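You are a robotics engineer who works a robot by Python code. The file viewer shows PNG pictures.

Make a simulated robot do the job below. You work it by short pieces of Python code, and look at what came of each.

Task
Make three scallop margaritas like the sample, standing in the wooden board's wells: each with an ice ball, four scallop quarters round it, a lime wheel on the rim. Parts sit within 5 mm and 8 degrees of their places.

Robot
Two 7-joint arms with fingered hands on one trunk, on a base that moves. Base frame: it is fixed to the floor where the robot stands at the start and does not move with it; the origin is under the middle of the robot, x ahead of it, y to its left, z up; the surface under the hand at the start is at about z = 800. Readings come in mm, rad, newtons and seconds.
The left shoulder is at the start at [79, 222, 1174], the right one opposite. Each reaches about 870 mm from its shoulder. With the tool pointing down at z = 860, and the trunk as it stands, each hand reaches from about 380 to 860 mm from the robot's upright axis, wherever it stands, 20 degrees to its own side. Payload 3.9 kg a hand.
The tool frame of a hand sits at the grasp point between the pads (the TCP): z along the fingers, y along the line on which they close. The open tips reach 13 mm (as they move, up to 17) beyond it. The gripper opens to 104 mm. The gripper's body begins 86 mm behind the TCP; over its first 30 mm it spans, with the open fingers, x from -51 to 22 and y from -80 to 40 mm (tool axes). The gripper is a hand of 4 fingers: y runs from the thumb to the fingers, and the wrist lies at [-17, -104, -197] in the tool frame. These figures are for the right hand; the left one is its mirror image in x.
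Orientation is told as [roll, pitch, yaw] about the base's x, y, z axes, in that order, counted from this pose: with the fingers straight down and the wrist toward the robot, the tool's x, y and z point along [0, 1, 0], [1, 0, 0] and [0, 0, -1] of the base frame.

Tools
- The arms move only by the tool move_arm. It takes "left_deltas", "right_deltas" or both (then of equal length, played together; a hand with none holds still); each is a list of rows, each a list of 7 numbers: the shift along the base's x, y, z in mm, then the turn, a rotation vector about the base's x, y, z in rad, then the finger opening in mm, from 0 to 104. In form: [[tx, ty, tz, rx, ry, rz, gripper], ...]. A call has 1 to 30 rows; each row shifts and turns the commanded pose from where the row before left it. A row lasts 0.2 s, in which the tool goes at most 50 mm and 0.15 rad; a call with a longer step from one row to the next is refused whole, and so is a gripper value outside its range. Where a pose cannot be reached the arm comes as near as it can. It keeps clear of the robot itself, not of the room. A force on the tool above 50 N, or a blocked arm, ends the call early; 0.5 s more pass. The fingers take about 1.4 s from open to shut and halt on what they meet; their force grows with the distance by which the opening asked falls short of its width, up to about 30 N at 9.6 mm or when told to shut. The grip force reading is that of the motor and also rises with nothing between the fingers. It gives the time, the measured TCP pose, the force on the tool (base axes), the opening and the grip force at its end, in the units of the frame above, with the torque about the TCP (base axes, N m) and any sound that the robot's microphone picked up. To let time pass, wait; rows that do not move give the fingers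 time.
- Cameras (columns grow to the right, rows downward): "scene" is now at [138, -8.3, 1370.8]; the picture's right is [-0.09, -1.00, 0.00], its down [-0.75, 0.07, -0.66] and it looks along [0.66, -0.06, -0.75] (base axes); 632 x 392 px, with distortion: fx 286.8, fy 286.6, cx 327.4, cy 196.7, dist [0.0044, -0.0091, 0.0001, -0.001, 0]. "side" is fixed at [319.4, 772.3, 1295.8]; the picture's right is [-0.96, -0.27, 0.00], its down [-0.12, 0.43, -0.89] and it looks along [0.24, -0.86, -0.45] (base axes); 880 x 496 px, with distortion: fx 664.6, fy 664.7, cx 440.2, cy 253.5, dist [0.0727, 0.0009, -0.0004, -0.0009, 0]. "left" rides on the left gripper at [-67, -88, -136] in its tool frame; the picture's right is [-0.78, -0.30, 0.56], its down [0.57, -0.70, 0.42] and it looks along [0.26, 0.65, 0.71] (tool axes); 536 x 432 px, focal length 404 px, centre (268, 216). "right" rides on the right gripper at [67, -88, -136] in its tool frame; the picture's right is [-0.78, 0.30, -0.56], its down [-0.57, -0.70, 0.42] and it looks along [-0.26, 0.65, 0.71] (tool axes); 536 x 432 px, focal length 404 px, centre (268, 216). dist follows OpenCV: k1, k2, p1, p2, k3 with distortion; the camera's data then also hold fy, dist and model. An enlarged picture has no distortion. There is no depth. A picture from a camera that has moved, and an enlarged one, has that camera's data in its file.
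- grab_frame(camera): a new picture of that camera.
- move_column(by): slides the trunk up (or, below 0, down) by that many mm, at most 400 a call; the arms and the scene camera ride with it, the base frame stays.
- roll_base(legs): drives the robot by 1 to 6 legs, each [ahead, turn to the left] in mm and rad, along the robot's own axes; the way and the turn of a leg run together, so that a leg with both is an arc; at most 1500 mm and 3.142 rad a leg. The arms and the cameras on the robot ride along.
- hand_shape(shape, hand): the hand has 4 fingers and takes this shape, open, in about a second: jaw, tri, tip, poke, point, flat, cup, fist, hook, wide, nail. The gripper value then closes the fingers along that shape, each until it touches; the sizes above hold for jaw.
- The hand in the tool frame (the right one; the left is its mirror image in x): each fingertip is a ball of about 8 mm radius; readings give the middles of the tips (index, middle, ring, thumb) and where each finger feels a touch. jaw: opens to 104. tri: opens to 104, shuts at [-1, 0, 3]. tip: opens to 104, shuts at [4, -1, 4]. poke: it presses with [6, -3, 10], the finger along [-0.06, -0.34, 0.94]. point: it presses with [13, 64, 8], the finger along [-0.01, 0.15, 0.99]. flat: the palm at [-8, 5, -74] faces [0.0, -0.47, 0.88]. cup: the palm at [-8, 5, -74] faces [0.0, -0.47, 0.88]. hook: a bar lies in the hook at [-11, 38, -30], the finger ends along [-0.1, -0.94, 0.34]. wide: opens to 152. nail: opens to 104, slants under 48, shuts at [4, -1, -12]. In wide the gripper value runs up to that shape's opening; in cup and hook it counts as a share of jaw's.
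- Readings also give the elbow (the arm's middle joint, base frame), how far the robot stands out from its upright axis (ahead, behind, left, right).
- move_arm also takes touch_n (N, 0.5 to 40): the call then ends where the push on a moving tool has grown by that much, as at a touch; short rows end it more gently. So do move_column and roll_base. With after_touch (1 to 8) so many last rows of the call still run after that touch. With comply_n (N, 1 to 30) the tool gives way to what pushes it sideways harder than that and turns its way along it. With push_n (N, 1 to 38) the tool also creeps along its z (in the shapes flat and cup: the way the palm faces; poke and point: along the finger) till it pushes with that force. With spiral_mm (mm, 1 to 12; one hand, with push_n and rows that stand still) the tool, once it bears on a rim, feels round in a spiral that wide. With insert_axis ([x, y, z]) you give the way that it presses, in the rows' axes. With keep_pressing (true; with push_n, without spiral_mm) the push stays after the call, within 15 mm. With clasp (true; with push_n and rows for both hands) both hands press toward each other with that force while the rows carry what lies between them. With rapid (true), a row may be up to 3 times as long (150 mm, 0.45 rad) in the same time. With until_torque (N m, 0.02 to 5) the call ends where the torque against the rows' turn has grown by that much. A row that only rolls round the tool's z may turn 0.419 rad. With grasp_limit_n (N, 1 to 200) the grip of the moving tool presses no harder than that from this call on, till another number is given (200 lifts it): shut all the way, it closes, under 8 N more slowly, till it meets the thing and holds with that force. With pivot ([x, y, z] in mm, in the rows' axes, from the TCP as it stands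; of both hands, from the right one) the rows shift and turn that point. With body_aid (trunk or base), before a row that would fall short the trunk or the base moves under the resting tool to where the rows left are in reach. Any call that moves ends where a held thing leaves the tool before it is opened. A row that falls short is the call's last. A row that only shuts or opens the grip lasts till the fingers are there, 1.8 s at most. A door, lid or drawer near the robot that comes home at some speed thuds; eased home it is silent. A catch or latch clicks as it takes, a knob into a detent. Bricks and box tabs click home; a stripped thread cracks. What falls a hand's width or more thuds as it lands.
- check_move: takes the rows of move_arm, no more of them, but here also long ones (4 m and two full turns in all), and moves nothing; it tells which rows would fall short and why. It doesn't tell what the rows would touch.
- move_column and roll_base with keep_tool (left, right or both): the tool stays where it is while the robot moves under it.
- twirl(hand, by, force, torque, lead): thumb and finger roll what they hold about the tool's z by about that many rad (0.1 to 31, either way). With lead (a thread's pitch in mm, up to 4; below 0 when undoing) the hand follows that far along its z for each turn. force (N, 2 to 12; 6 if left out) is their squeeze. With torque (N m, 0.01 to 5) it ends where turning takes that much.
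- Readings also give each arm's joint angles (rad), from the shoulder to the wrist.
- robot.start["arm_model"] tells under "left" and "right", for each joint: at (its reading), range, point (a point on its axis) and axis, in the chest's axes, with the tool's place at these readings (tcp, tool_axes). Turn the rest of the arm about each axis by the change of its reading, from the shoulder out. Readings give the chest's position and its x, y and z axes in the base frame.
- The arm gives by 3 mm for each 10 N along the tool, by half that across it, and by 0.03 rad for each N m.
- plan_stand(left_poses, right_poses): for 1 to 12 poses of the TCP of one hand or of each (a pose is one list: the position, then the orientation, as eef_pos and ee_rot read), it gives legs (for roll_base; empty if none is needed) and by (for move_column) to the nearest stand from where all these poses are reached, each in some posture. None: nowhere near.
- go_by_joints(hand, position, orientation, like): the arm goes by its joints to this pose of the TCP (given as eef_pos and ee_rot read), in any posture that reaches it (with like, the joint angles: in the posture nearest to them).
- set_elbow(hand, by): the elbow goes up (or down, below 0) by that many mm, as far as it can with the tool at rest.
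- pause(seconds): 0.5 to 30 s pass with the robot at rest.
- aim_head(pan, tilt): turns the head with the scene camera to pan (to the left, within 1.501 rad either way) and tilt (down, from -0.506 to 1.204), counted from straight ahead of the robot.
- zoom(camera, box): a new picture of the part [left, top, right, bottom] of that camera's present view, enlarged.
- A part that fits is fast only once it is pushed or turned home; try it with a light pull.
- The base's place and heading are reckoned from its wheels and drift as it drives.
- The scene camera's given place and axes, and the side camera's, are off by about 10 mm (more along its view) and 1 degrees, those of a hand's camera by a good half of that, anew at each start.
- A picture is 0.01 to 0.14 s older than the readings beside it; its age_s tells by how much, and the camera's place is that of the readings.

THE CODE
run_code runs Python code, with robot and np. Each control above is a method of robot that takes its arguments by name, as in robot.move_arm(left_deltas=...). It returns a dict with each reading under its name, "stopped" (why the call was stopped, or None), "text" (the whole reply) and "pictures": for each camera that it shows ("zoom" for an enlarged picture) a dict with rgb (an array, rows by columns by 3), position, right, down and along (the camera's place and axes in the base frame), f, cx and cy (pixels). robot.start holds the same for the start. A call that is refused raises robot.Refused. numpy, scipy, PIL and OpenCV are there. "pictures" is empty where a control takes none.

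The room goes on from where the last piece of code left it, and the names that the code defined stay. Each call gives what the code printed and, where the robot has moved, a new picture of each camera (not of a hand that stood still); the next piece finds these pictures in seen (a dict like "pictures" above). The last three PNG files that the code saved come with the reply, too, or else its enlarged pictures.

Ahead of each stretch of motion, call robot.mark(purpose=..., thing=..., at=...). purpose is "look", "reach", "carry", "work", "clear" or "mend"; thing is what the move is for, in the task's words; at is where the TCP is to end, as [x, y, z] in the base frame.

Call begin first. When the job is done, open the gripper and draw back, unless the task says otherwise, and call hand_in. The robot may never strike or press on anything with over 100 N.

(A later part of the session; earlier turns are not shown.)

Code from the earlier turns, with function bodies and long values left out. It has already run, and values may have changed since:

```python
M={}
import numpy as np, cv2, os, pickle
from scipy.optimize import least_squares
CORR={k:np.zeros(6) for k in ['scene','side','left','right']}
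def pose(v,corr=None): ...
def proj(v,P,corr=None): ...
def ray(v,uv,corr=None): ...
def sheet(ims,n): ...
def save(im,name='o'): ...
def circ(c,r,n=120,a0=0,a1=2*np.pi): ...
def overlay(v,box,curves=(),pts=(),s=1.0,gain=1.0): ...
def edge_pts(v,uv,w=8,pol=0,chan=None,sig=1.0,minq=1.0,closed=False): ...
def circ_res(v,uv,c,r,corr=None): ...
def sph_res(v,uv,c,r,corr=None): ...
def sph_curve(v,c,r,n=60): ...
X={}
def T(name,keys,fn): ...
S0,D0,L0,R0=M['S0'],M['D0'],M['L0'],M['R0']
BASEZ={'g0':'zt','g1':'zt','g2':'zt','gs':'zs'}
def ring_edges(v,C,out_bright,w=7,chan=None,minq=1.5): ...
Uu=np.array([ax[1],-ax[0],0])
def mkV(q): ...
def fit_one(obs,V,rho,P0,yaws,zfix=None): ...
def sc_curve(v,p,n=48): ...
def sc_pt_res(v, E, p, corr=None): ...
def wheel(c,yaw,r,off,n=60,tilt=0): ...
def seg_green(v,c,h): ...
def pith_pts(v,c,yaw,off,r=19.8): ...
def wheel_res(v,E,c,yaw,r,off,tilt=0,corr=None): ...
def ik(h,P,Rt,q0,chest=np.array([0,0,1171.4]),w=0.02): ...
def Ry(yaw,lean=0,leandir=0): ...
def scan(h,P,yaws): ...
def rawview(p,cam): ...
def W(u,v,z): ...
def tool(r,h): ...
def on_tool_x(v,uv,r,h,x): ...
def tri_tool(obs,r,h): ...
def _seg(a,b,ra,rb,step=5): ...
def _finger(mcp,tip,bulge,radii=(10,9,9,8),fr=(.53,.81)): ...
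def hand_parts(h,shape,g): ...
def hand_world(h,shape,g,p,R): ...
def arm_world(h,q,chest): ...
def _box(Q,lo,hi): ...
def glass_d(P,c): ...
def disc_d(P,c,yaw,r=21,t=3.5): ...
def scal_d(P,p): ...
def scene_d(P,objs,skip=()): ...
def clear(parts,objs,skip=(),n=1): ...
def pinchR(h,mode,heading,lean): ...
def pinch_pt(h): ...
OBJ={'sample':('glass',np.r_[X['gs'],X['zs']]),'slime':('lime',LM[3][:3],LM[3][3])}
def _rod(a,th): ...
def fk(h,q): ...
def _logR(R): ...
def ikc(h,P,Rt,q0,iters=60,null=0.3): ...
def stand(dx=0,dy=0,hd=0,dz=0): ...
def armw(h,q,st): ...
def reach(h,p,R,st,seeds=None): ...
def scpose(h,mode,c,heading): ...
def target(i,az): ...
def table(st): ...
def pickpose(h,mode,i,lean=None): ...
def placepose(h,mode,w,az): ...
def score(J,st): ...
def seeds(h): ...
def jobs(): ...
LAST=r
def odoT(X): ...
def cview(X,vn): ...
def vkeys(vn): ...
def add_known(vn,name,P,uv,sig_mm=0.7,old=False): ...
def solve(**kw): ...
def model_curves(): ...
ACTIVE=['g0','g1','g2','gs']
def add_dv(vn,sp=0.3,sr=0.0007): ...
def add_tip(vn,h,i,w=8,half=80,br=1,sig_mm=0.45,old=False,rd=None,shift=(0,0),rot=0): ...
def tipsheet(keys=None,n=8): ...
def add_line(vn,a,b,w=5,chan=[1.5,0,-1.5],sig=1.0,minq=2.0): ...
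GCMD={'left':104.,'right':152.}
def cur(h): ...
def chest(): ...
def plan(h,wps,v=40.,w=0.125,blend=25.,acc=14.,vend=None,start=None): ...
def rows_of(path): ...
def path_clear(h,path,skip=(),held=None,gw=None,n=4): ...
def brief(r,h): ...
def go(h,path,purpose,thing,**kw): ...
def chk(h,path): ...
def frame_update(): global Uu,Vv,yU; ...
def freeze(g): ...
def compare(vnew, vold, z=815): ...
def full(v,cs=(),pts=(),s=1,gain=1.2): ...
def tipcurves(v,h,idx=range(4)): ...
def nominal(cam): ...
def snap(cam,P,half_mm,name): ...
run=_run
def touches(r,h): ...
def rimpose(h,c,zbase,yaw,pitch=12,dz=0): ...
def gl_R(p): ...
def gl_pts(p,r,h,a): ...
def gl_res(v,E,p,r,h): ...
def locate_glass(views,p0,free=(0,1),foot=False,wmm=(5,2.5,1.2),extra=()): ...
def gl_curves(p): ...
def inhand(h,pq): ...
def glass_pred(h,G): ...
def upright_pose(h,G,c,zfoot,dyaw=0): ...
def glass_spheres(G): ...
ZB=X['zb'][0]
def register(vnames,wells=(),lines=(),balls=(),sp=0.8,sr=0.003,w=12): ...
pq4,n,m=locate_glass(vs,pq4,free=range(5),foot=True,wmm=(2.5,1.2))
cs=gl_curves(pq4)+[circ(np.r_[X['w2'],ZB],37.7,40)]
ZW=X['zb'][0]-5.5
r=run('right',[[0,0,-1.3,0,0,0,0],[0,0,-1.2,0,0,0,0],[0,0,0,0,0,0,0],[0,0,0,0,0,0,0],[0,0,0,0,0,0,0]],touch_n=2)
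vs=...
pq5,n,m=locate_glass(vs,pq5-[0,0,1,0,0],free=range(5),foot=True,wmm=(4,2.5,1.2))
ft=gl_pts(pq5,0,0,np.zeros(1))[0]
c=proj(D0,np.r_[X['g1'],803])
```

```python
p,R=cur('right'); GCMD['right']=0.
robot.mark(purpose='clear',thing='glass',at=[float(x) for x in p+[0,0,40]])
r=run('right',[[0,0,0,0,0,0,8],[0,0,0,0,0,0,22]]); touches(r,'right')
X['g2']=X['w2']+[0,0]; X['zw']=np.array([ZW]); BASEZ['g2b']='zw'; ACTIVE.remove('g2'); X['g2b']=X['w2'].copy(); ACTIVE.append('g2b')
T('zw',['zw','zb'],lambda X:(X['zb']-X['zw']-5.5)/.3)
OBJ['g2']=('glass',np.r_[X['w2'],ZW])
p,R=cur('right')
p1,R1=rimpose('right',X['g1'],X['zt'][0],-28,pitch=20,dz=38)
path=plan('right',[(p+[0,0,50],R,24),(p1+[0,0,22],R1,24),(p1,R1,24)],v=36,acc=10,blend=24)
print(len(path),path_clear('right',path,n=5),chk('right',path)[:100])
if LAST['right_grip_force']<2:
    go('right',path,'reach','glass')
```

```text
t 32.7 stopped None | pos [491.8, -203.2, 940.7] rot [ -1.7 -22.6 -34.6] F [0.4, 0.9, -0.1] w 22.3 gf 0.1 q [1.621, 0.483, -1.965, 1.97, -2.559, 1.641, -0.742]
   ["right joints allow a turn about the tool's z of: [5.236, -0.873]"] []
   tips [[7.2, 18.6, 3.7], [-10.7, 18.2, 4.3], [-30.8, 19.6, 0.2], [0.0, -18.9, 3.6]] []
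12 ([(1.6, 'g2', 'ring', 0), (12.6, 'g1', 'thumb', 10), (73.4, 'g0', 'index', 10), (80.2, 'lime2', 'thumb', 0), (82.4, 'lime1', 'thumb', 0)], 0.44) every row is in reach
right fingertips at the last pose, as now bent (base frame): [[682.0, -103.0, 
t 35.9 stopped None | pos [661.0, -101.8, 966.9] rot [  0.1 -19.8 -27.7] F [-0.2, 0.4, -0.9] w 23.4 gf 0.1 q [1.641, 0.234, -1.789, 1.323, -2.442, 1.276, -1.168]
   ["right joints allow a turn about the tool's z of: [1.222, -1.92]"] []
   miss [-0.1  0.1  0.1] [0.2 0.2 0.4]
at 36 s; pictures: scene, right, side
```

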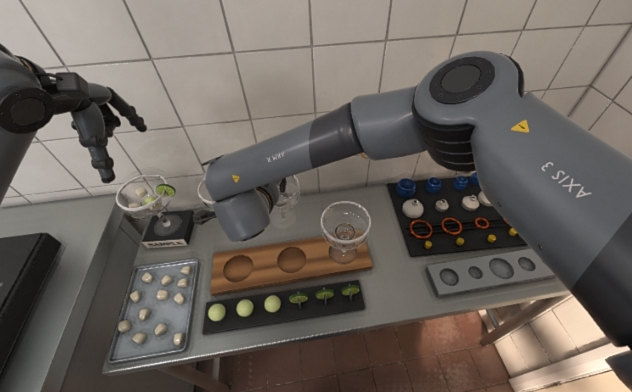

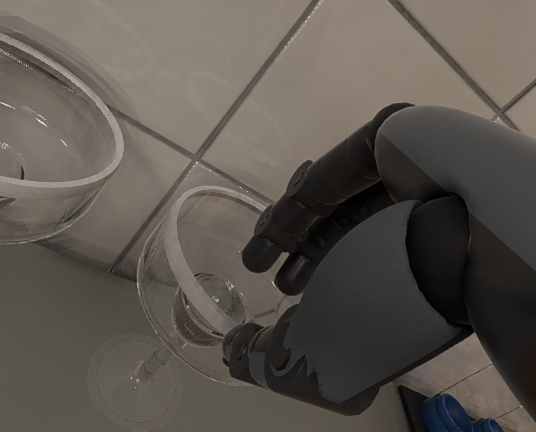

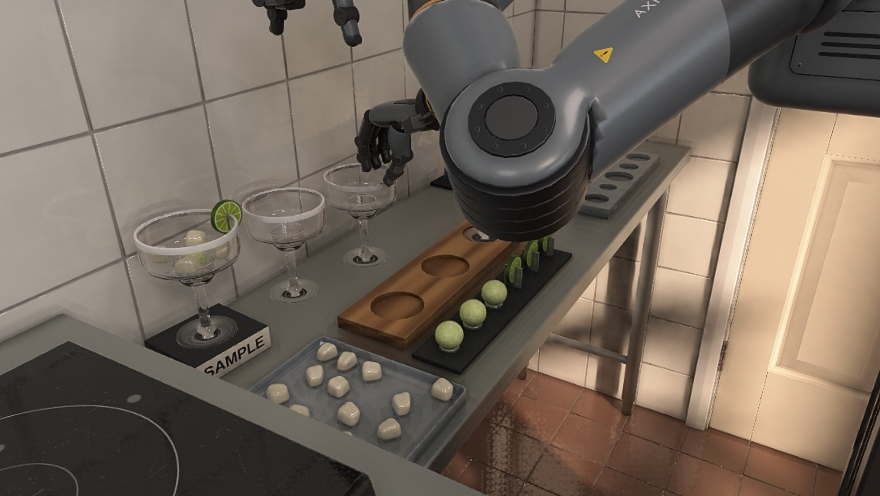

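```python
vs=[snap(cam,np.r_[X['g1'],z],hh,n) for cam,n,z,hh in (('right','R14',900,110),('side','D14',960,65))]
p0=np.r_[X['g1'],X['zt'][0]+145.3,0,0]
for v in vs: print(locate_glass([v],p0),X['g1'])
v=snap('scene',np.r_[X['w2'],900],100,'S14'); pw2,n,m=locate_glass([v],np.r_[X['w2'],ZW+145.3,0,0],free=(0,1,2),foot=True); print(pw2,n,m,X['w2'],ZW+145.3)
save(full(v,gl_curves(pw2)),'b')
v=snap('side',cur('right')[0]+[0,0,25],45,'D14b'); save(full(v,tipcurves(v,'right'),s=1.6,gain=1.9),'a'); print(LAST['right_fingertips'])
```

```text
(array([ 708.17, -132.57,  946.19,    0.  ,    0.  ]), 92, 97) [ 706.63 -132.89]
(array([ 706.57, -132.55,  946.19,    0.  ,    0.  ]), 124, 143) [ 706.63 -132.89]
[ 529.94 -240.95  958.66    0.      0.  ] 206 240 [ 530.3  -239.24] 959.1210389436535
[[9.2, 19.2, 4.4], [-10.8, 20.2, 4.0], [-30.8, 19.6, 0.2], [-0.6, -20.1, 2.7]]
at 36 s; pictures: b.png, a.png
```

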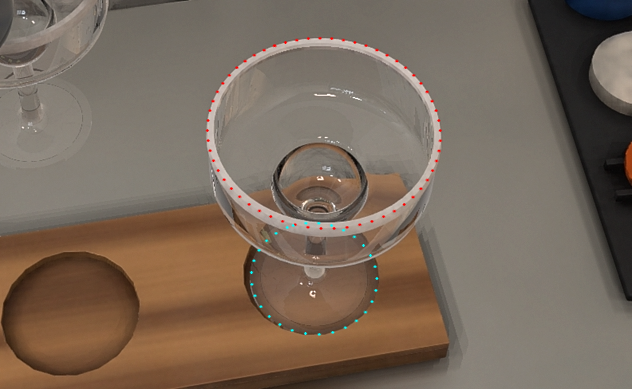

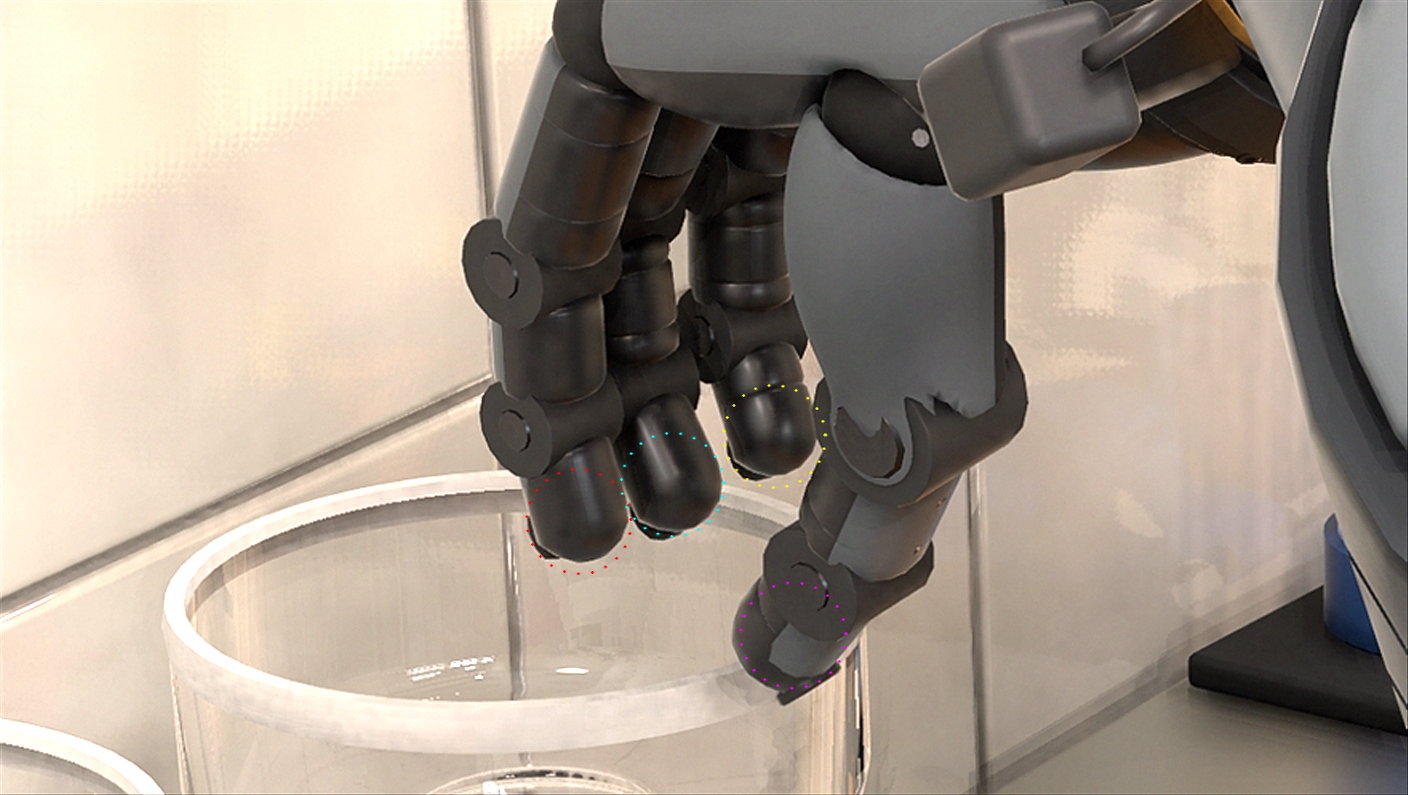

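```python
v=M['D14b']
for nm,uv,xs in (('iDIP',(513,431),(17,19)),('iPIP',(500,275),(19,21)),('tIP',(803,590),(8,10)),('tMCP',(867,445),(10,12)),('itip',(579,513),(9.2,)),('ttip',(787,636),(-.6,))):
    print(nm,[on_tool_x(v,np.array(uv)/1.6,LAST,'right',x) for x in xs])
p1,R1=rimpose('right',X['g1'],X['zt'][0],-28,pitch=20); p,R=cur('right')
path=plan('right',[(p1,R1,22)],v=12,acc=6)
go('right',path,'reach','glass')
r=run('right',[[0,0,0,0,0,0,0],[0,0,0,0,0,0,0]],grasp_limit_n=20); touches(r,'right')
assert r['right_grip_force']>15 and not r['stopped']
robot.mark(purpose='carry',thing='glass',at=[float(x) for x in rimpose('right',X['w1'],ZW,-28)[0]])
r=run('right',[[0,0,2,0,0,0,0],[0,0,4,0,0,0,0],[0,0,6,0,0,0,0],[0,0,7,0,0,0,0],[0,0,6,0,0,0,0],[0,0,3,0,0,0,0]]); touches(r,'right'); print(r['right_wrist_torque'])
vs=[snap(cam,np.r_[X['g1'],905],105,n) for cam,n in (('right','R15'),('side','D15'))]
pq2,n,m=locate_glass(vs,np.r_[X['g1'],946+24,0.02,0.04],free=range(5),foot=True,wmm=(10,8,5,2.5,1.2)); print(pq2[:3],np.degrees(pq2[3:]),n,m)
save(sheet([full(v,gl_curves(pq2)) for v in vs],2),'a')
```

```text
iDIP [array([17.  , 29.1 , -8.31]), array([ 19.  ,  27.14, -10.14])]
iPIP [array([ 19.  ,  36.23, -32.79]), array([ 21.  ,  34.25, -34.54])]
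tIP [array([  8.  , -27.43, -13.37]), array([ 10.  , -29.16, -15.15])]
tMCP [array([ 10.  , -34.59, -44.91]), array([ 12.  , -36.31, -46.6 ])]
itip [array([ 9.2 , 19.46,  3.03])]
ttip [array([ -0.6 , -19.  ,   3.64])]
t 37.5 stopped None | pos [661.3, -101.8, 928.3] rot [  0.2 -20.2 -28.5] F [0.5, -0.9, 0.2] w 22.7 gf 0.0 q [1.574, 0.164, -1.827, 1.237, -2.494, 1.257, -1.126]
   ["right joints allow a turn about the tool's z of: [1.047, -2.443]"] []
   miss [ 0.2  0.1 -0.5] [ 0.1 -0.2 -0.4]
t 39.0 stopped None | pos [661.3, -101.6, 927.9] rot [  0.2 -20.1 -28.5] F [0.7, -0.4, 0.3] w 0.7 gf 20.4 q [1.574, 0.164, -1.826, 1.237, -2.492, 1.255, -1.127]
   ["right joints allow a turn about the tool's z of: [1.047, -2.443]"] ['right_touch: [[8.6, 1.4, 2.2], [-11.5, 0.2, 1.6], [-33.8, 9.4, -1.3], [-0.5, -4.2, 3.6]]']
   tips [[6.4, 6.8, 3.5], [-10.2, 5.5, 3.6], [-31.3, 15.1, -0.3], [0.1, -9.0, 2.1]] ['right_touch: [[8.6, 1.4, 2.2], [-11.5, 0.2, 1.6], [-33.8, 9.4, -1.3], [-0.5, -4.2, 3.6]]']
t 40.5 stopped None | pos [661.0, -101.7, 957.1] rot [  0.2 -19.9 -28.5] F [0.2, 1.2, -2.8] w 0.0 gf 20.1 q [1.628, 0.213, -1.801, 1.304, -2.452, 1.279, -1.147]
   ["right joints allow a turn about the tool's z of: [1.222, -2.094]"] ['right_touch: [[9.3, 1.9, 1.9], [-12.6, 0.2, 2.1], [-33.1, 9.3, -2.1], [-0.1, -3.7, 3.6]]']
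   tips [[6.4, 6.8, 3.5], [-10.2, 5.5, 3.6], [-31.0, 13.3, 0.1], [0.1, -9.0, 2.1]] ['right_touch: [[9.3, 1.9, 1.9], [-12.6, 0.2, 2.1], [-33.1, 9.3, -2.1], [-0.1, -3.7, 3.6]]']
[0.1, 0.07, -0.01]
[ 704.18 -131.9   973.31] [0.5  1.06] 251 365
at 41 s; pictures: scene, right, side, a.png
```

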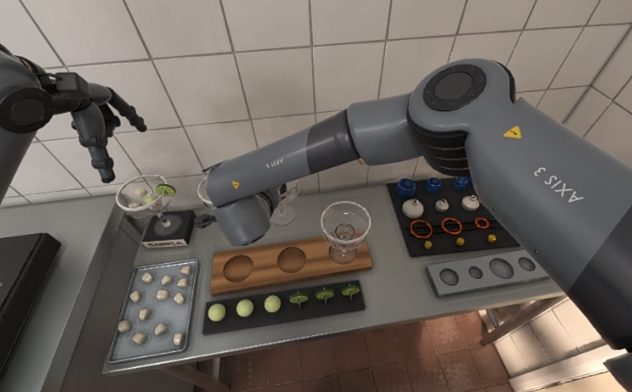

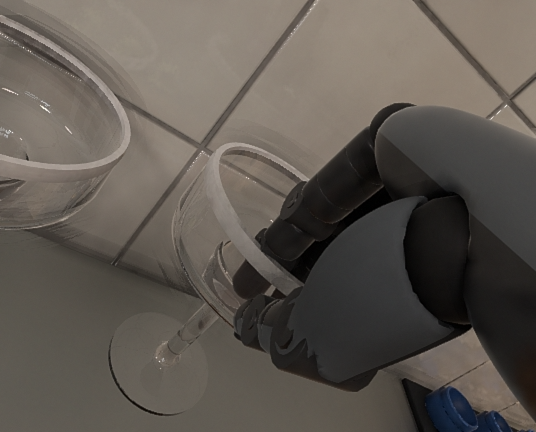

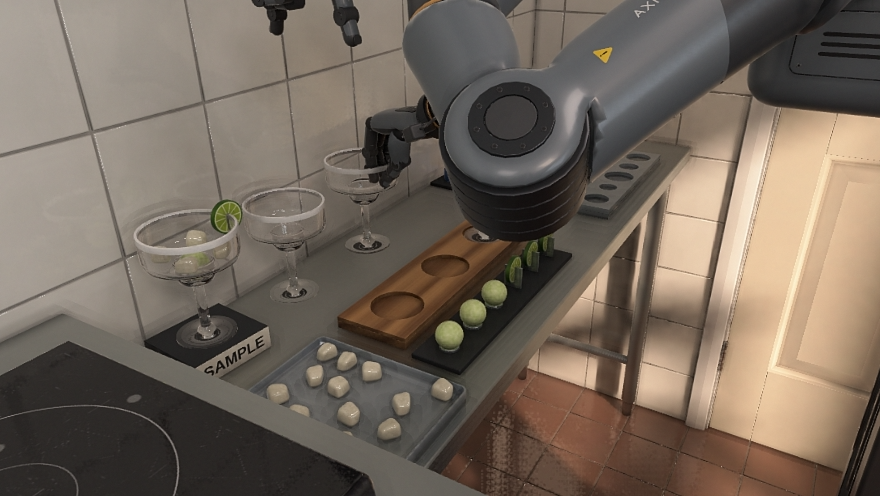

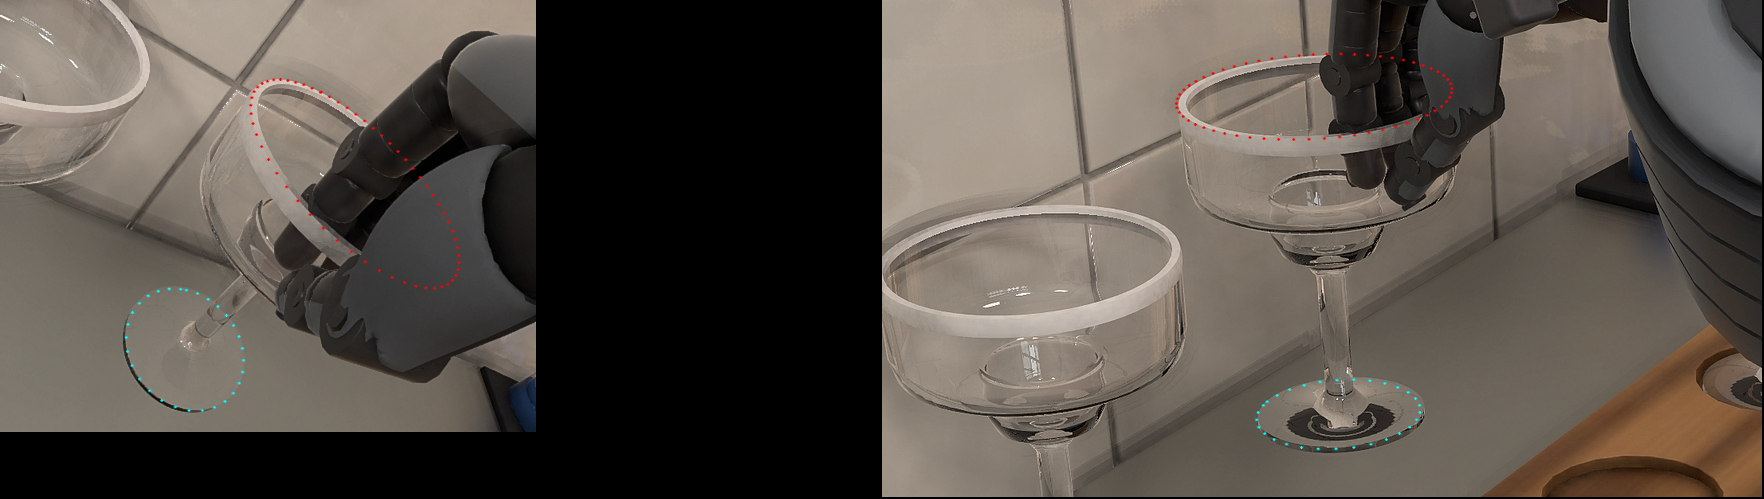

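```python
def hover_glass(h,wi,pq,dyaw,name,via=None,zf=4.):
    G=inhand(h,pq); p,R=cur(h)
    p2,R2_=upright_pose(h,G,X['w%d'%wi],ZB+zf,dyaw)
    p1,R1=upright_pose(h,G,pq[:2]-15*Uu[:2] if via is None else via,ZB+16,dyaw*.1)
    path=plan(h,[(p1,R1,0),(p2+[0,0,12],R2_,0),(p2,R2_,0)],v=22,w=.06,acc=6,blend=16)
    print(len(path),path_clear(h,path,[name],glass_spheres(G),gw=2,n=6),chk(h,path)[:60]); return path,G
path,G=hover_glass('right',1,pq2,-4,'g1')
go('right',path,'carry','glass')
def measure_held(h,wi,pe,tag):
    vs=[snap(cam,np.r_[pe[:2],pe[2]-z],hh,n+tag) for cam,n,z,hh in (('scene','S',50,90),(h,'H',70,105),('side','D',75,100),(h,'Hb',145,50))]
    print(register(['H'+tag,'Hb'+tag],[wi],[('bBL','bBR')]),register(['D'+tag],[0,1],[('bBL','bBR')],w=5))
    pq,n,m=locate_glass(vs,pe,free=range(5),foot=True,wmm=(5,2.5,1.2)); print(pe[:3],pq[:3],np.degrees(pq[3:]),n,m)
    ft=gl_pts(pq,0,0,np.zeros(1))[0]; print('foot',ft,'off',ft[:2]-X['w%d'%wi],'above floor',ft[2]-ZW)
    cs=gl_curves(pq)+[circ(np.r_[X['w%d'%wi],ZB],37.7,40)]; c=proj(vs[2],ft)
    save(sheet([overlay(vs[2],(c[0]-120,c[1]-70,c[0]+120,c[1]+70),cs,s=3,gain=1.3),full(vs[3],cs,gain=1.3)],2),'a'); return pq,ft
pq3,ft=measure_held('right',1,glass_pred('right',G),'16')
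```

```text
12 ([(4.0, 'board', 'held', 10), (22.4, 'table', 'held', 10), (22.8, 'g2', 'held', 9), (33.6, 'g0', 'held', 0), (39.7, 'slate', 'held', 10), (39.9, 'wall', 'held', 0)], 0.41) every row is in reach
right fingertips at the last pose, as 
t 43.2 stopped None | pos [522.5, -74.8, 950.5] rot [ -0.2 -21.1 -32.2] F [-1.1, 1.0, -2.2] w 0.0 gf 19.6 q [1.637, 0.178, -1.817, 1.686, -2.445, 1.649, -0.841]
   ["right joints allow a turn about the tool's z of: [4.887, -2.269]"] ['right_touch: [[9.4, 2.2, 2.2], [-10.9, 0.1, 2.0], [-33.2, 7.6, -1.6], [-0.6, -4.8, 4.3]]']
   miss [ 0.   0.7 -0.8] [-0.4  0.3  0.1]
(array([12.14, 10.76,  2.62]), array([ 1.69, -2.09,  1.31])) (array([ 0.26,  0.43, -0.11]), array([ 0.02, -0.01,  0.03]))
[ 563.32 -107.57  967.8 ] [ 562.89 -109.35  969.24] [0.2  0.48] 320 437
foot [ 561.67 -108.85  823.95] off [-1.47 -0.42] above floor 10.128450472161035
at 43 s; pictures: scene, right, side, a.png
```

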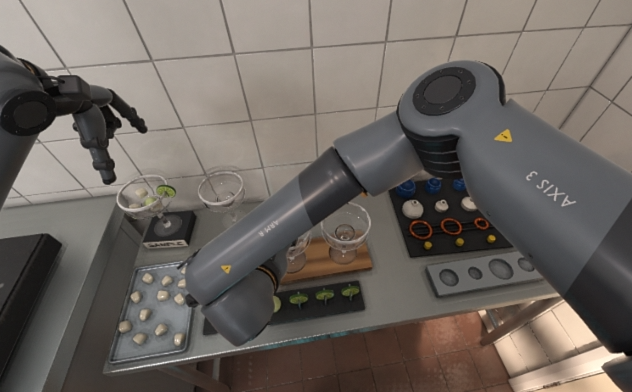

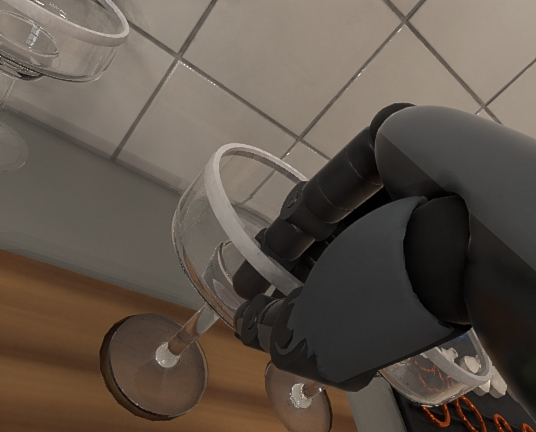

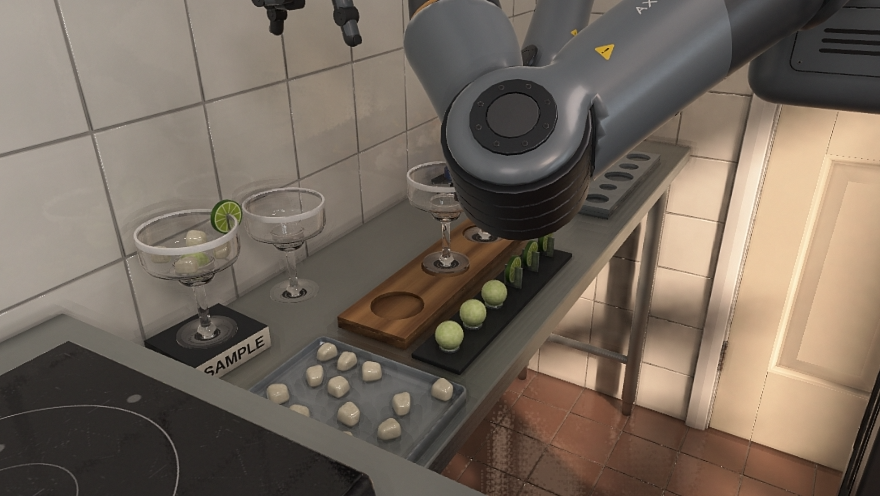

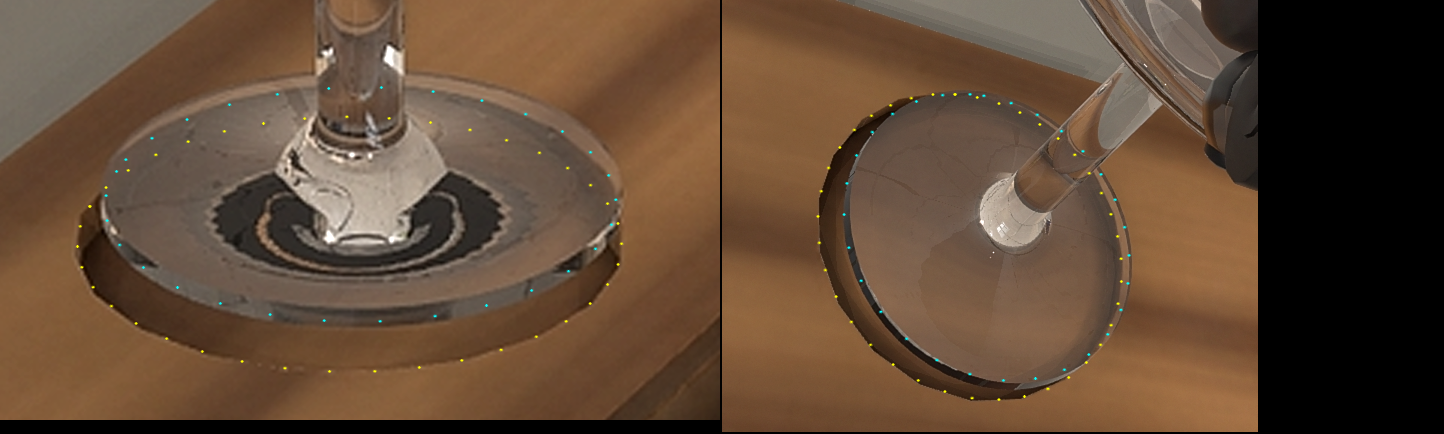

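```python
import inspect
def register(vnames,wells=(),lines=(),balls=(),sp=0.8,sr=0.003,w=12,extra=None):
    vs=[M[n] for n in vnames]; d=np.zeros(6)
    for ww in (w,max(w/2.5,3),3):
        obs=[]
        for v in vs:
            v['dv']=d.copy()
            for i in wells:
                c=np.r_[X['w%d'%i],X['zb']]; E=ring_edges(v,circ(c,X['Rw'][0],90),1,ww,minq=1.5)
                if len(E)>8: obs.append((lambda corr,v=v,E=E,c=c:circ_res(v,E,c,X['Rw'][0],corr),np.sqrt(len(E)/10)))
            for a,b in lines:
                P=X[a]+(X[b]-X[a])*np.linspace(.02,.98,200)[:,None]; t,R=pose(v); P=P[((P-t)@R)[:,2]>50]
                E=edge_pts(v,proj(v,P),ww,0,[1.5,0,-1.5],minq=2.5) if len(P)>5 else []
                if len(E)>8:
                    def f(corr,v=v,E=E,a=a,b=b):
                        t,dd=ray(v,E,corr); n=np.cross(X[a]-t,X[b]-t); return dd@n/np.linalg.norm(n)*v['f']
                    obs.append((f,np.sqrt(len(E)/5)))
            for n in balls:
                E=ring_edges(v,sph_curve(v,X[n],X['Rb'][0]),-1,ww,chan=[0,1.5,-1.0],minq=3)
                if len(E)>8: obs.append((lambda corr,v=v,E=E,n=n:sph_res(v,E,X[n],X['Rb'][0],corr),np.sqrt(len(E)/10)))
            if extra: obs+=extra(v,ww)
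        if not obs: break
        sc=np.array([sp]*3+[sr]*3); fs=max(ww/3,1.)
        rb=lambda r:np.sign(r)*fs*np.sqrt(np.log1p((r/fs)**2))
        s=least_squares(lambda x:np.concatenate([rb(o(CORR[vs[0]['cam']]+x*sc))/k_ for o,k_ in obs]+[x]),d/sc); d=s.x*sc
    for v in vs: v['dv']=d.copy()
    return d[:3].round(1).tolist(),np.degrees(d[3:]).round(2).tolist()
robot.mark(purpose='carry',thing='glass',at=[float(x) for x in cur('right')[0]+[1.4,.4,-10]])
r=run('right',[[1.0,.3,-.7,0,0,0,0],[.4,.1,-1.8,0,0,0,0],[0,0,-3,0,0,0,0],[0,0,-2.5,0,0,0,0],[0,0,-1.5,0,0,0,0],[0,0,-1,0,0,0,0]],touch_n=2); print(r['right_wrist_torque'])
pq4,ft=measure_held('right',1,pq3+[1.4,.4,-9.5,0,0],'17')
```

```text
t 45.1 stopped stopped in row 6 (right hand): the force on the tool changed by as much as was asked; the commanded pose now lies on the row's line, as far along as the tool got | pos [524.5, -75.4, 940.4] rot [ -0.2 -21.1 -32.2] F [-0.8, -0.1, -1.2] w 0.0 gf 20.1 q [1.62, 0.159, -1.833, 1.662, -2.457, 1.641, -0.834]
   ["right joints allow a turn about the tool's z of: [4.887, -2.269]", "stopped in row 6 (right hand): the force on the tool changed by as much as was asked; the commanded pose now lies on the row's line, as far along as the tool got"] ['right_touch: [[8.9, 1.8, 2.1], [-10.9, -0.2, 1.6], [-32.0, 8.8, -1.9], [1.5, -3.4, 3.7]]']
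[0.07, 0.06, 0.02]
([0.3, 0.3, 0.2], [-0.01, 0.09, -0.05]) ([0.0, 0.0, -0.0], [-0.0, -0.0, 0.02])
[ 564.29 -108.95  959.74] [ 562.87 -109.48  958.59] [-0.03 -0.1 ] 414 493
foot [ 563.11 -109.56  813.29] off [-0.04 -1.13] above floor -0.5351109597769437
at 45 s; pictures: scene, right, side, a.png
```

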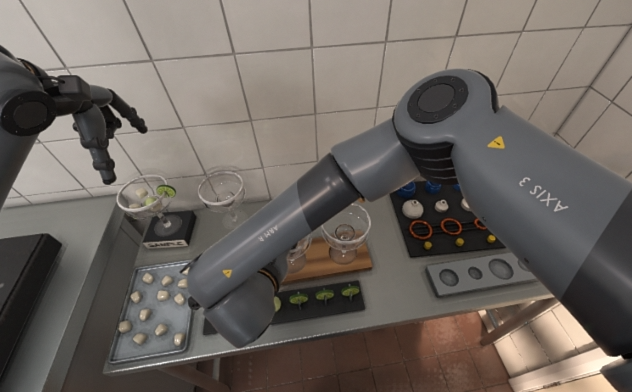

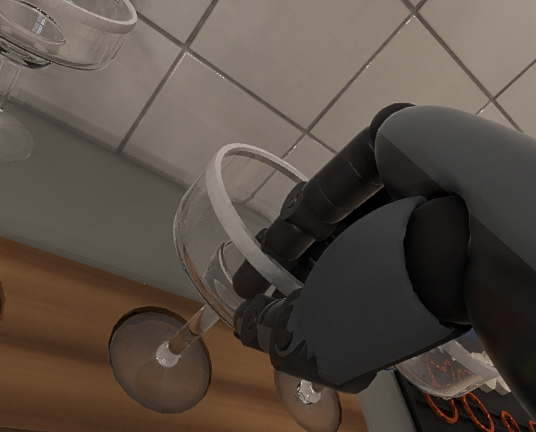

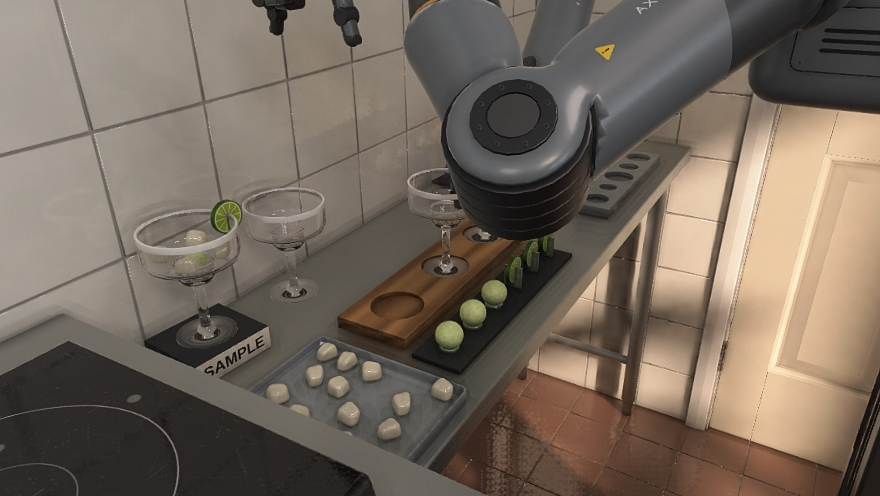

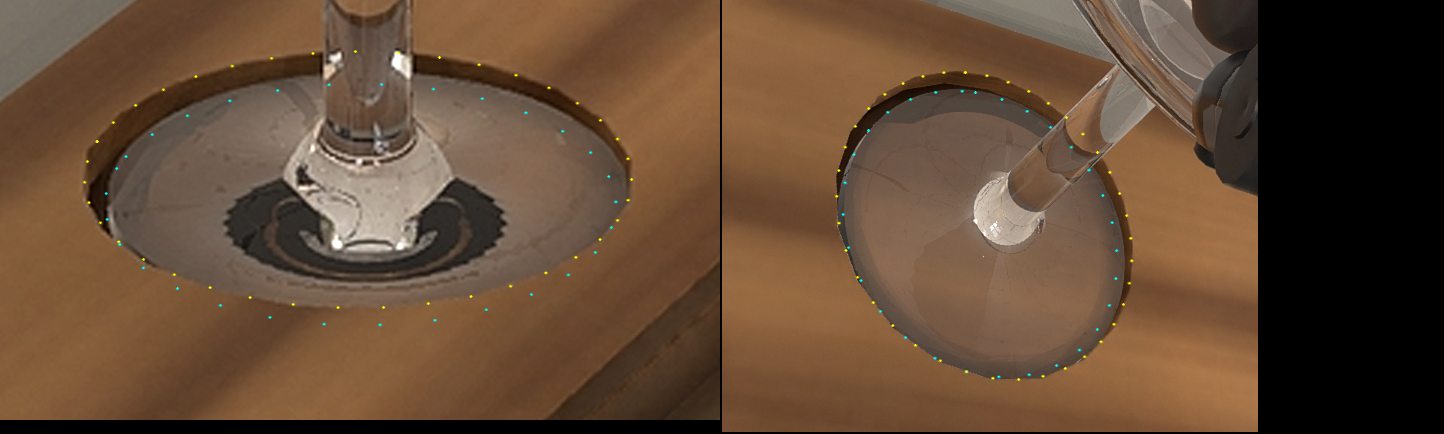

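```python
def hand_parts(h,shape,g):
    s=(g-23)/81.; L=lambda a,b:np.array(a,float)+(np.array(b,float)-np.array(a,float))*s
    tp=shape=='tip'; P={}
    def chain(pts,rad): return np.vstack([_seg(a,b,r1,r2,4) for a,b,r1,r2 in zip(pts[:-1],pts[1:],rad[:-1],rad[1:])])
    P['index']=chain([[-13,29,-84],L([-9.5 if tp else -11,35.5,-33.5],[-12.5,45.5,-37.8]),L([-7 if tp else -9.5,28.5,-9],[-12.5,54.4,-13.8]),L([-5.8 if tp else -9,19.3,3.5],[-12.3,59,3])],[10,9.3,8.8,7.7])
    P['thumb']=chain([[0,-29,-92],L([-1 if tp else 0,-35.5,-46],[0,-41.5,-53.4]),L([-2.3 if tp else 0,-28.5,-14.5],[0,-53,-20.7]),L([-3.2 if tp else 0,-20,3],[0,-59.6,1])],[14,12,9.5,8.2])
    if tp: P['mid']=chain([[11,30,-84],[11,30,-31],[11,1,-30],[11,-3.4,-43]],[10,9.5,9,8])
    else: P['mid']=chain([[11,30,-84],L([11,39,-33],[11,53,-40]),L([11,31,-8],[11,59,-13]),L([11,20,4],[11,60,4])],[10,9.3,8.8,7.7])
    if shape in('tip','tri'): P['ring']=chain([[37,28,-82],[33,28,-34.5],[31,-1,-34.5],[29.5,-7.5,-50]],[11,9.5,9,8])
    else: P['ring']=chain([[37,28,-82],L([34,38,-37],[36,54,-44]),L([32,30,-12],[35.5,60,-17]),L([31,19.6,0],[35,60,0])],[10,9.3,8.8,7.7])
    ax=np.array([0,-.6,-.8]); e1=np.array([1.,0,0]); e2=np.cross(ax,e1); th=np.linspace(0,6.283,16,endpoint=False)[:,None]
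    fl=np.vstack([np.hstack([np.array([17,-54,-130])+ax*t+r_*(np.cos(th)*e1+np.sin(th)*e2),np.full((16,1),6.)]) for t,r_ in ((3,27),(14,35),(26,35))])
    P['palm']=np.vstack([_seg([x,22,-88],[x*.7+4,-50,-122],14,19,10) for x in (-10,12,35)]+[fl,_seg([17,-86,-172],[17,-104,-197],41,46,15)])
    P['cam']=np.vstack([_seg([-69,-93,-142],[-72,-101,-151],17,17,6),_seg([-70,-100,-150],[-20,-80,-150],8,8,15)])
    if h=='right':
        for a in P.values(): a[:,0]*=-1
    return P
OBJ['g1']=('glass',np.r_[pq4[:2],ZW-.4]); OBJ['g2']=('glass',np.r_[pw2[:2],ZW-.4])
O2=dict(OBJ); O2['g0']=('glass',np.r_[X['w0'],ZW])
for mode,ids in (('I',(0,1,3,10,7,11,5,6,2)),('O',(8,9,4))):
    for i in ids:
        row=[]
        for lean in ((-5,0,5,10,15) if mode=='I' else (10,15,20)):
            p,R=pickpose('left',mode,i,lean); parts=hand_world('left','tip',31,p,R)
            row.append((lean,clear(parts,{k_:o for k_,o in O2.items() if k_[0]!='s' or k_ in('sample','slime')},['tray','table'])[0][:2]))
        print(mode,i,row,'| nb',clear(parts,{k_:o for k_,o in O2.items() if k_[0]=='s'},['tray','table','counter','sample','s%d'%i],2))
c=np.r_[X['w1'],ZW]
for mode in 'IO':
  for rr in (30,31.5,33.4):
    row=[]
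    for lean in (15,20,25,30):
        az=208; P=c+[rr*np.cos(np.radians(az)),rr*np.sin(np.radians(az)),116.5]; R,psi=pinchR('left',mode,az-90,lean)
        parts=hand_world('left','tip',26,P-R@pinch_pt('left'),R); up={k_:a[a[:,2]>P[2]+6] for k_,a in parts.items()}
        row.append((lean,[clear({k_:up[k_]},{'g':('glass',c)})[0][0] for k_ in('index','thumb','mid')]))
    print(mode,rr,row)
for yaw in (-5,-15,-25):
    a=rimpose('right',X['g0'],X['zt'][0],yaw,20); b=rimpose('right',X['w0'],ZW,yaw,21); q0=[np.array(LAST['right_joint angles'])]
    print(yaw,reach('right',*a,chest(),q0),reach('right',*b,chest(),q0),clear(hand_world('right','jaw',24,*a),OBJ,['g0'],2))
```

```text
I 0 [(-5, (18.5, 'sample')), (0, (5.2, 'sample')), (5, (-9.2, 'sample')), (10, (-24.2, 'sample')), (15, (-37.6, 'sample'))] | nb [(13.7, 's3', 'thumb'), (16.7, 's1', 'index')]
I 1 [(-5, (30.3, 'board')), (0, (30.5, 'board')), (5, (30.6, 'board')), (10, (30.3, 'sample')), (15, (16.3, 'sample'))] | nb [(1.4, 's3', 'thumb'), (9.5, 's4', 'thumb')]
I 3 [(-5, (52.4, 'block')), (0, (48.9, 'block')), (5, (45.5, 'block')), (10, (39.4, 'counter')), (15, (29.9, 'counter'))] | nb [(5.0, 's0', 'index'), (6.2, 's4', 'thumb')]
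I 10 [(-5, (61.8, 'slate')), (0, (61.7, 'counter')), (5, (53.5, 'counter')), (10, (44.6, 'counter')), (15, (35.2, 'counter'))] | nb [(0.3, 's9', 'thumb'), (13.5, 's7', 'ring')]
I 7 [(-5, (60.1, 'counter')), (0, (50.3, 'counter')), (5, (40.2, 'counter')), (10, (29.8, 'counter')), (15, (19.2, 'counter'))] | nb [(6.8, 's9', 'thumb'), (9.1, 's8', 'thumb')]
I 11 [(-5, (37.4, 'slate')), (0, (37.9, 'slate')), (5, (38.0, 'slate')), (10, (38.1, 'slate')), (15, (38.3, 'slate'))] | nb [(10.9, 's10', 'ring'), (29.0, 's9', 'ring')]
I 5 [(-5, (23.2, 'g0')), (0, (30.7, 'counter')), (5, (26.2, 'counter')), (10, (21.9, 'counter')), (15, (17.9, 'counter'))] | nb [(7.2, 's3', 'thumb'), (13.0, 's6', 'ring')]
I 6 [(-5, (17.6, 'counter')), (0, (10.7, 'counter')), (5, (4.2, 'counter')), (10, (-2.0, 'counter')), (15, (-7.8, 'counter'))] | nb [(9.2, 's7', 'thumb'), (17.1, 's5', 'index')]
I 2 [(-5, (14.6, 'g0')), (0, (24.6, 'g0')), (5, (35.8, 'g0')), (10, (42.2, 'slate')), (15, (42.2, 'slate'))] | nb [(2.6, 's1', 'index'), (7.2, 's4', 'index')]
O 8 [(10, (16.6, 'counter')), (15, (20.4, 'counter')), (20, (24.4, 'counter'))] | nb [(8.8, 's9', 'thumb'), (14.7, 's6', 'index')]
O 9 [(10, (51.0, 'g0')), (15, (39.2, 'g0')), (20, (28.1, 'g0'))] | nb [(0.7, 's8', 'index'), (9.3, 's10', 'thumb')]
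O 4 [(10, (37.8, 'counter')), (15, (30.0, 'counter')), (20, (21.9, 'counter'))] | nb [(-4.4, 's2', 'index'), (14.8, 's1', 'index')]
I 30 [(15, [0.7, 4.9, 12.7]), (20, [2.1, 6.0, 13.0]), (25, [3.5, 7.1, 13.2]), (30, [4.5, 7.7, 12.9])]
I 31.5 [(15, [-0.3, 4.0, 12.3]), (20, [1.2, 5.3, 12.7]), (25, [2.6, 6.4, 13.0]), (30, [3.5, 7.3, 13.1])]
I 33.4 [(15, [-1.5, 3.0, 11.8]), (20, [0.1, 4.3, 12.3]), (25, [1.3, 5.3, 12.8]), (30, [2.1, 6.2, 13.1])]
O 30 [(15, [5.5, 2.6, 2.1]), (20, [6.3, 4.0, 3.9]), (25, [7.0, 5.2, 5.7]), (30, [7.2, 6.4, 7.3])]
O 31.5 [(15, [4.7, 1.7, 1.4]), (20, [5.8, 3.1, 3.2]), (25, [6.5, 4.5, 4.9]), (30, [6.9, 5.4, 6.5])]
O 33.4 [(15, [3.8, 0.4, 0.7]), (20, [4.7, 2.0, 2.3]), (25, [5.3, 3.2, 3.9]), (30, [5.9, 4.2, 5.5])]
-5 (array([ 1.65, -0.1 , -1.95,  0.87, -2.38,  0.79, -1.35]), np.float64(3.4495424081824846e-06), 0.2992609216888153) (array([ 1.94, -0.09, -1.99,  1.56, -2.4 ,  1.19, -0.83]), np.float64(4.0008799945540385e-06), 0.31131535804641314) [(65.4, 'g1', 'palm'), (77.2, 'slime', 'index')]
-15 (array([ 1.61, -0.23, -1.92,  0.66, -2.31,  0.92, -1.39]), np.float64(2.2405527553141315e-06), 0.16898229277691473) (array([ 1.9 , -0.17, -1.95,  1.42, -2.27,  1.3 , -0.86]), np.float64(3.992849789897884e-06), 0.2356223441306506) [(71.0, 'slime', 'index'), (84.5, 'g1', 'palm')]
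-25 (array([ 1.5 , -0.38, -1.78,  0.28, -2.37,  1.01, -1.5 ]), np.float64(64.92693820010788), 0.020000000000000018) (array([ 1.85, -0.25, -1.91,  1.24, -2.18,  1.41, -0.89]), np.float64(2.4439522399858696e-06), 0.15379356921447773) [(64.7, 'slime', 'index'), (83.7, 'wall', 'index')]
at 45 s; pictures: none, as the robot has not moved
```

```python
p,R=cur('right'); GCMD['right']=0.
robot.mark(purpose='clear',thing='glass',at=[float(x) for x in p+[0,0,45]])
r=run('right',[[0,0,0,0,0,0,8],[0,0,0,0,0,0,22]])
ACTIVE.remove('g1'); X['g1b']=pq4[:2].copy(); BASEZ['g1b']='zw'; ACTIVE.append('g1b'); X['g2b']=pw2[:2].copy()
p,R=cur('right')
p1,R1=rimpose('right',X['g0'],X['zt'][0],-5,pitch=21,dz=38)
path=plan('right',[(p+[0,0,50],R,24),(p1+[0,0,22],R1,24),(p1,R1,24)],v=36,acc=10,blend=24)
c_=chk('right',path); print(len(path),path_clear('right',path,n=5),c_[:200])
if LAST['right_grip_force']<2 and c_.startswith('every'):
    go('right',path,'reach','glass')
    vs=[snap(cam,np.r_[X['g0'],z],hh,n) for cam,n,z,hh in (('right','R18',900,110),('side','D18',940,75))]
    for v in vs: print(locate_glass([v],np.r_[X['g0'],X['zt'][0]+145.3,0,0]),X['g0'])
    save(sheet([full(v,model_curves()+tipcurves(v,'right')) for v in vs],2),'a')
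```

```text
t 46.7 stopped None | pos [524.8, -75.4, 940.2] rot [ -0.2 -21.3 -32.1] F [0.7, 0.0, -0.9] w 19.2 gf 0.1 q [1.62, 0.155, -1.834, 1.658, -2.459, 1.642, -0.833]
   ["right joints allow a turn about the tool's z of: [4.887, -2.269]"] []
12 ([(3.8, 'g1', 'thumb', 0), (12.5, 'g0', 'thumb', 10), (61.6, 'g2', 'ring', 0), (79.2, 'slime', 'index', 10), (81.6, 'lime0', 'thumb', 0)], 0.36) every row is in reach
right fingertips at the last pose, as now bent (base frame): [[732.0, 17.0, 970.0], [730.0, -2.0, 970.0], [727.0, -22.0, 974.0], [695.0, 12.0, 957.0]]
t 49.3 stopped None | pos [712.7, 10.2, 966.4] rot [  0.4 -20.7  -5.2] F [-0.1, 0.5, -0.7] w 20.7 gf 0.0 q [1.628, 0.024, -1.761, 1.016, -2.496, 0.902, -1.431]
   ["right joints allow a turn about the tool's z of: [0.524, -0.698]"] []
   miss [-0.5  0.2 -0.4] [ 0.4  0.2 -0.1]
(array([768.31,  -0.95, 946.19,   0.  ,   0.  ]), 96, 100) [767.3   -0.78]
(array([767.23,  -0.41, 946.19,   0.  ,   0.  ]), 163, 167) [767.3   -0.78]
at 49 s; pictures: scene, right, side, a.png
```

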